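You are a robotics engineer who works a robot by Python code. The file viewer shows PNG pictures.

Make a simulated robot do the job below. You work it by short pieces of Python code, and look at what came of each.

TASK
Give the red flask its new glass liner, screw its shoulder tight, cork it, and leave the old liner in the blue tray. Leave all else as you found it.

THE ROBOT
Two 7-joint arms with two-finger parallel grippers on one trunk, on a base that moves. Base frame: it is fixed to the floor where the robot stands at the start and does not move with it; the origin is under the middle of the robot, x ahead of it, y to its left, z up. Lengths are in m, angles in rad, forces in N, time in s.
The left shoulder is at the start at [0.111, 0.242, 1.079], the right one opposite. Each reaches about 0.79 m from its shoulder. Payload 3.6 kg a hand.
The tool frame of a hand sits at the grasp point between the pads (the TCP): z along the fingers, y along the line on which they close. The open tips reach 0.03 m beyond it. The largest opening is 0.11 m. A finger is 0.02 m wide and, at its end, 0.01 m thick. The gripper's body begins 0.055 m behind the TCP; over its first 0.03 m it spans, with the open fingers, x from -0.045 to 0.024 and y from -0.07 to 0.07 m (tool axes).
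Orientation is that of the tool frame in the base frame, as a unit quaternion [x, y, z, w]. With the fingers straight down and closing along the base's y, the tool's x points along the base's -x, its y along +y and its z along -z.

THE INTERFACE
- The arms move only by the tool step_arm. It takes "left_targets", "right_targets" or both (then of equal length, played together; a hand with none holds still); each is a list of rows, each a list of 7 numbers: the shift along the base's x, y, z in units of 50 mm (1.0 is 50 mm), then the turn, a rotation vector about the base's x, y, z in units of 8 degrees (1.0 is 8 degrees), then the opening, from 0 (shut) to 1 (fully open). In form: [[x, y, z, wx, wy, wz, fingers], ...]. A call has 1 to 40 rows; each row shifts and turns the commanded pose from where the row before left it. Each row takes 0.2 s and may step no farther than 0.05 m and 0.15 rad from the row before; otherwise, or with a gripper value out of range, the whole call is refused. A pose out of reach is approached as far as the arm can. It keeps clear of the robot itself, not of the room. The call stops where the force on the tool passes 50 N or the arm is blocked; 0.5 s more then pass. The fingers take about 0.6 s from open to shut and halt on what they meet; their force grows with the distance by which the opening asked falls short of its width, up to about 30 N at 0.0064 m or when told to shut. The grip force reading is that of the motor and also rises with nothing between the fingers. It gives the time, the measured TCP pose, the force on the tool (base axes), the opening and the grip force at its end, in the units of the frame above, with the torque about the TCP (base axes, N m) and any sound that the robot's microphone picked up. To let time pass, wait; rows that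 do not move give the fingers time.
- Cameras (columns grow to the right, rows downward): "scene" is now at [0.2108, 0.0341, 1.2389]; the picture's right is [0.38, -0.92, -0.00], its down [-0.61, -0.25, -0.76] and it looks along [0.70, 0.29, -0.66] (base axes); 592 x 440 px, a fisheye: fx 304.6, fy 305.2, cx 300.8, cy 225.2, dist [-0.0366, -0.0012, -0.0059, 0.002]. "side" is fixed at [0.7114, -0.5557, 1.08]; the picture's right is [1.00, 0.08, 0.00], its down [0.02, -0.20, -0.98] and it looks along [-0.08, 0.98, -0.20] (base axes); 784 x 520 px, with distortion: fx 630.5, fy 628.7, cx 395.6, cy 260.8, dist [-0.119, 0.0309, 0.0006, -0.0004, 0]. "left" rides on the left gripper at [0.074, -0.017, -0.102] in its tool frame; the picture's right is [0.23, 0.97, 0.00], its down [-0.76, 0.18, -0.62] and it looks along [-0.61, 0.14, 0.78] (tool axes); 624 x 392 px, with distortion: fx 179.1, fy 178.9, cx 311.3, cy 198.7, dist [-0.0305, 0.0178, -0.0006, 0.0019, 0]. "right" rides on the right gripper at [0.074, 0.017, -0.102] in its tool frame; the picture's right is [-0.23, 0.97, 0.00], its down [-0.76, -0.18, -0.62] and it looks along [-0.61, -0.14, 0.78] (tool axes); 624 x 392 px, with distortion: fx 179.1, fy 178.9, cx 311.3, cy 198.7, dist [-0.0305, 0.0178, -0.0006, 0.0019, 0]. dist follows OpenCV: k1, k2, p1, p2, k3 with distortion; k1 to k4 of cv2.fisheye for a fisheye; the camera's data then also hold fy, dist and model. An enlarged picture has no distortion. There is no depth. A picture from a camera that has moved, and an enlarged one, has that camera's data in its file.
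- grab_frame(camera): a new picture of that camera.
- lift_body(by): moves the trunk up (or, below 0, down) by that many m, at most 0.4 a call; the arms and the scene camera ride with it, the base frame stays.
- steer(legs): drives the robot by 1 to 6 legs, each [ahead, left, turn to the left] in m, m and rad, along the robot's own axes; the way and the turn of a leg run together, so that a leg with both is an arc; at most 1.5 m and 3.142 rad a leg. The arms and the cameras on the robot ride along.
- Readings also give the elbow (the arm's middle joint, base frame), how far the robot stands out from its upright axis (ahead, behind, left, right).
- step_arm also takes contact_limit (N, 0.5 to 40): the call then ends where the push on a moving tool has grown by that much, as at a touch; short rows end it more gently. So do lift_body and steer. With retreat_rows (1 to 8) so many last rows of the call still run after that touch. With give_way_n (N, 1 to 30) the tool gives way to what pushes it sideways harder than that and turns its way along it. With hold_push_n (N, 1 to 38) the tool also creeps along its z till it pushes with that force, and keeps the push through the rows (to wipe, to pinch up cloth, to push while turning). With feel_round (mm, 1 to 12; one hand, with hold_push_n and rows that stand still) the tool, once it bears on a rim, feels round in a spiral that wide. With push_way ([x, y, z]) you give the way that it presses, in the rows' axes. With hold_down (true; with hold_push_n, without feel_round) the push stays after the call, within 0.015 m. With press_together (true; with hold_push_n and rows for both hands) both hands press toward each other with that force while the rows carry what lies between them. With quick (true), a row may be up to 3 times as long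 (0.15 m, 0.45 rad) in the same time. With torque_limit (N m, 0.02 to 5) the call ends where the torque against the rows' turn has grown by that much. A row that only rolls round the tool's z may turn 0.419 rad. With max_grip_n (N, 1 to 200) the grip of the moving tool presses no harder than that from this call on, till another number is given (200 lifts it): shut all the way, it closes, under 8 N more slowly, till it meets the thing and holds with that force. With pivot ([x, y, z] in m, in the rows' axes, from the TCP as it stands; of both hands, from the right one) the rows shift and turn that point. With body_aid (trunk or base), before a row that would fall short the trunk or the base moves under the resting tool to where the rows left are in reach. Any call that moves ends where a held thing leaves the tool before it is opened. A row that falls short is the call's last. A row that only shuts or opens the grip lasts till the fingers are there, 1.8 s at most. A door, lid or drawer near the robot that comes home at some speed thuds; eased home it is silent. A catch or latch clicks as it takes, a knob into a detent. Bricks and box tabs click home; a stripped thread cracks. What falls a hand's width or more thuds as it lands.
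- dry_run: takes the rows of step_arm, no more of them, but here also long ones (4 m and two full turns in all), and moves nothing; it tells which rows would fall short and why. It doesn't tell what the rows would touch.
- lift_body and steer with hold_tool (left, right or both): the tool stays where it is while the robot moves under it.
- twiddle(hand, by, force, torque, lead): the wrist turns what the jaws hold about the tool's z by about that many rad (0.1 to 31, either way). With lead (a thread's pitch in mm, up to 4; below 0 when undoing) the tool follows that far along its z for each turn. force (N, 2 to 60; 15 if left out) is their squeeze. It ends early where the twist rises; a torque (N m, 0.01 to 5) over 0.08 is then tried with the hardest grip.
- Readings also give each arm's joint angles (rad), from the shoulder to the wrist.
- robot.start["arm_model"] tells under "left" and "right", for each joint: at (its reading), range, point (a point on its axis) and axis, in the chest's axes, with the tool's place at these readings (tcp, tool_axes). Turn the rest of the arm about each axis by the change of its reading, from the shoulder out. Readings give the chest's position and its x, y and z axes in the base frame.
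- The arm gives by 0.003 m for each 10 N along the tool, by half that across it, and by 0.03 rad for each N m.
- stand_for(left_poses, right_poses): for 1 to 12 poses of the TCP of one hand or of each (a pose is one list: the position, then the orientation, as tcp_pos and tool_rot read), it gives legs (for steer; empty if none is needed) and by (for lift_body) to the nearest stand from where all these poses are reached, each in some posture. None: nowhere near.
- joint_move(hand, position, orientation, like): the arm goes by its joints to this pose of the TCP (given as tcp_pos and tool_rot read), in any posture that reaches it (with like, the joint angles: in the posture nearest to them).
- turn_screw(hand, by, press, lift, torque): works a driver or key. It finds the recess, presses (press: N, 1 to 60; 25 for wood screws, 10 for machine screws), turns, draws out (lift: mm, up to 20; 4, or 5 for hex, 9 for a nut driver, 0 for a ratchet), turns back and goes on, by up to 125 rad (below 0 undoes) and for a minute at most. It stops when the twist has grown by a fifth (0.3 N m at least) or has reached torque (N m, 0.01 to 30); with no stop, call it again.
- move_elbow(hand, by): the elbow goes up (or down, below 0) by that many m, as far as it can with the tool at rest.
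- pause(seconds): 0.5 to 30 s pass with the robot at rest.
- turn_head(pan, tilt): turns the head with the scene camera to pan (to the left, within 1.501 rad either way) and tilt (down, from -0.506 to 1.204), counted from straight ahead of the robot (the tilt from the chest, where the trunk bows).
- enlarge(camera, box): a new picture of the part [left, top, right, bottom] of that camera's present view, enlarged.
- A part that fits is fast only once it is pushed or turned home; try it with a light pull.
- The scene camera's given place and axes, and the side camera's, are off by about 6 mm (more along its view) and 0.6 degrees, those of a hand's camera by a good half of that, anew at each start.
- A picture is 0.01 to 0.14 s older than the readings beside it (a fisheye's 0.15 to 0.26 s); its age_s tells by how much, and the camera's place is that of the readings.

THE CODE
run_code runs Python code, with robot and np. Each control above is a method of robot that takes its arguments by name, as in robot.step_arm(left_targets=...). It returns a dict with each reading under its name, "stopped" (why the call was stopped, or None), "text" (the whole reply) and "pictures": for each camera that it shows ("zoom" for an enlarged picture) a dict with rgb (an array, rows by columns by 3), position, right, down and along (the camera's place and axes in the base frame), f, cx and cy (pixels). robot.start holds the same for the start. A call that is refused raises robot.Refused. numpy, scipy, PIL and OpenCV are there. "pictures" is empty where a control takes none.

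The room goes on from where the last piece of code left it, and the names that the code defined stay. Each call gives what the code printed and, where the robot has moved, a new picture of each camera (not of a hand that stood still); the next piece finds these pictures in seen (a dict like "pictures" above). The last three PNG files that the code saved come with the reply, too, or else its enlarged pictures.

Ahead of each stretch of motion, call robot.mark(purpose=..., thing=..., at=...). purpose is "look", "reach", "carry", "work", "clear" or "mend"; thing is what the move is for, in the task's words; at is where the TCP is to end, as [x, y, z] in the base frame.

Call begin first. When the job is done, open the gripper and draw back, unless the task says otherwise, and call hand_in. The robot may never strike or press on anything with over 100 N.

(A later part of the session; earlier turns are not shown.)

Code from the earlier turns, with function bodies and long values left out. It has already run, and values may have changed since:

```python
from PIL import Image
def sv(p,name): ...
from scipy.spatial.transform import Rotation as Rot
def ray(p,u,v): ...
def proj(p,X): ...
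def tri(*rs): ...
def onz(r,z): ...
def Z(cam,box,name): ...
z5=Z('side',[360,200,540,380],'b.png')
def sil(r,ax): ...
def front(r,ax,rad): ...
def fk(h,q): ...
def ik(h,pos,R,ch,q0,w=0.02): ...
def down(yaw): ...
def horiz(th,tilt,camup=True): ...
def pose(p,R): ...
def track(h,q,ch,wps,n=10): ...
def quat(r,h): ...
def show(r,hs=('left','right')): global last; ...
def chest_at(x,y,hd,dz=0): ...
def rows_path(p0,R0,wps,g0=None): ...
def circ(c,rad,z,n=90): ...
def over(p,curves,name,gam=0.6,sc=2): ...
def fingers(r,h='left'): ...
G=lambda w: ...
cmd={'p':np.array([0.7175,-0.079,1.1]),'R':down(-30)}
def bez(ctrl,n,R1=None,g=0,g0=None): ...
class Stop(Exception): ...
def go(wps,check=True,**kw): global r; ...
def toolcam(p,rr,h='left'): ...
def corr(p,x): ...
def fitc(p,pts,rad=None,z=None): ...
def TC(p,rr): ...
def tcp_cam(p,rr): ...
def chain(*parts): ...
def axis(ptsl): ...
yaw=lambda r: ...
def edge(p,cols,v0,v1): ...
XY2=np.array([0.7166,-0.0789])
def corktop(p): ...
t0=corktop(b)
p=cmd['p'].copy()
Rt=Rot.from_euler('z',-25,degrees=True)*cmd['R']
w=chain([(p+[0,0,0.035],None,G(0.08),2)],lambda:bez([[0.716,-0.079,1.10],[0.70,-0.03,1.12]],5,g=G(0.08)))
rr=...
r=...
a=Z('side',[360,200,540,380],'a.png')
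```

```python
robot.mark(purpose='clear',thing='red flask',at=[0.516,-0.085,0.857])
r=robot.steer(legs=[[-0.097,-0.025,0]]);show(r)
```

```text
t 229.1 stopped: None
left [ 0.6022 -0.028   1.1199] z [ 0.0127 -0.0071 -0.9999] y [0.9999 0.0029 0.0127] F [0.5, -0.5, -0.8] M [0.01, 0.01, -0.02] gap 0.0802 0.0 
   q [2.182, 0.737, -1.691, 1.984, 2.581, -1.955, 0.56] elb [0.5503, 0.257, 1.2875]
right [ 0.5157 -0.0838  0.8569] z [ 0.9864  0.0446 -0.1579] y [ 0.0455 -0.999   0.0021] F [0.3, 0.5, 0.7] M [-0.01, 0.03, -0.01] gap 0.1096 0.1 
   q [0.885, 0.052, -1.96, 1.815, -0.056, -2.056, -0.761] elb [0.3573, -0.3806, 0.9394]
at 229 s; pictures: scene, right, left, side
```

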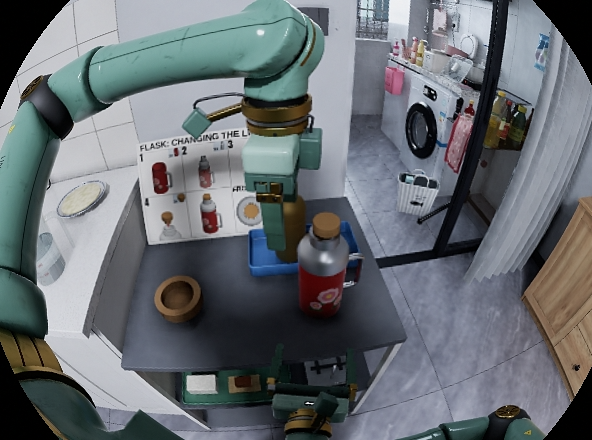

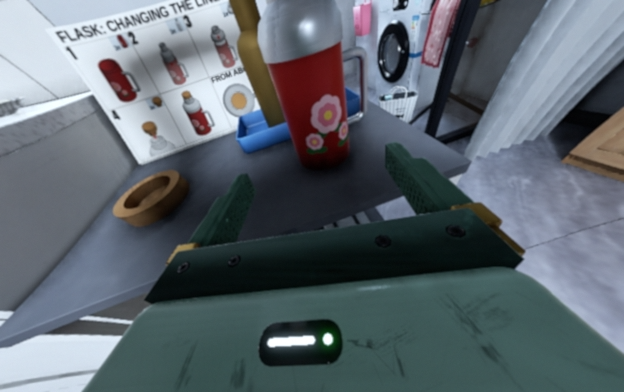

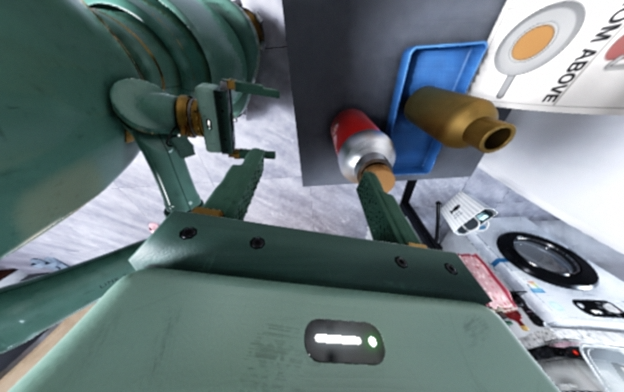

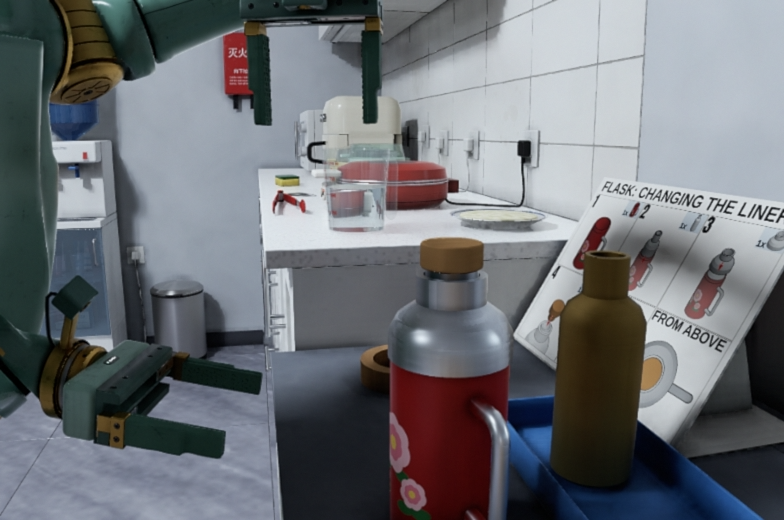

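Request:
hand_in()

```text
Handed in.
```

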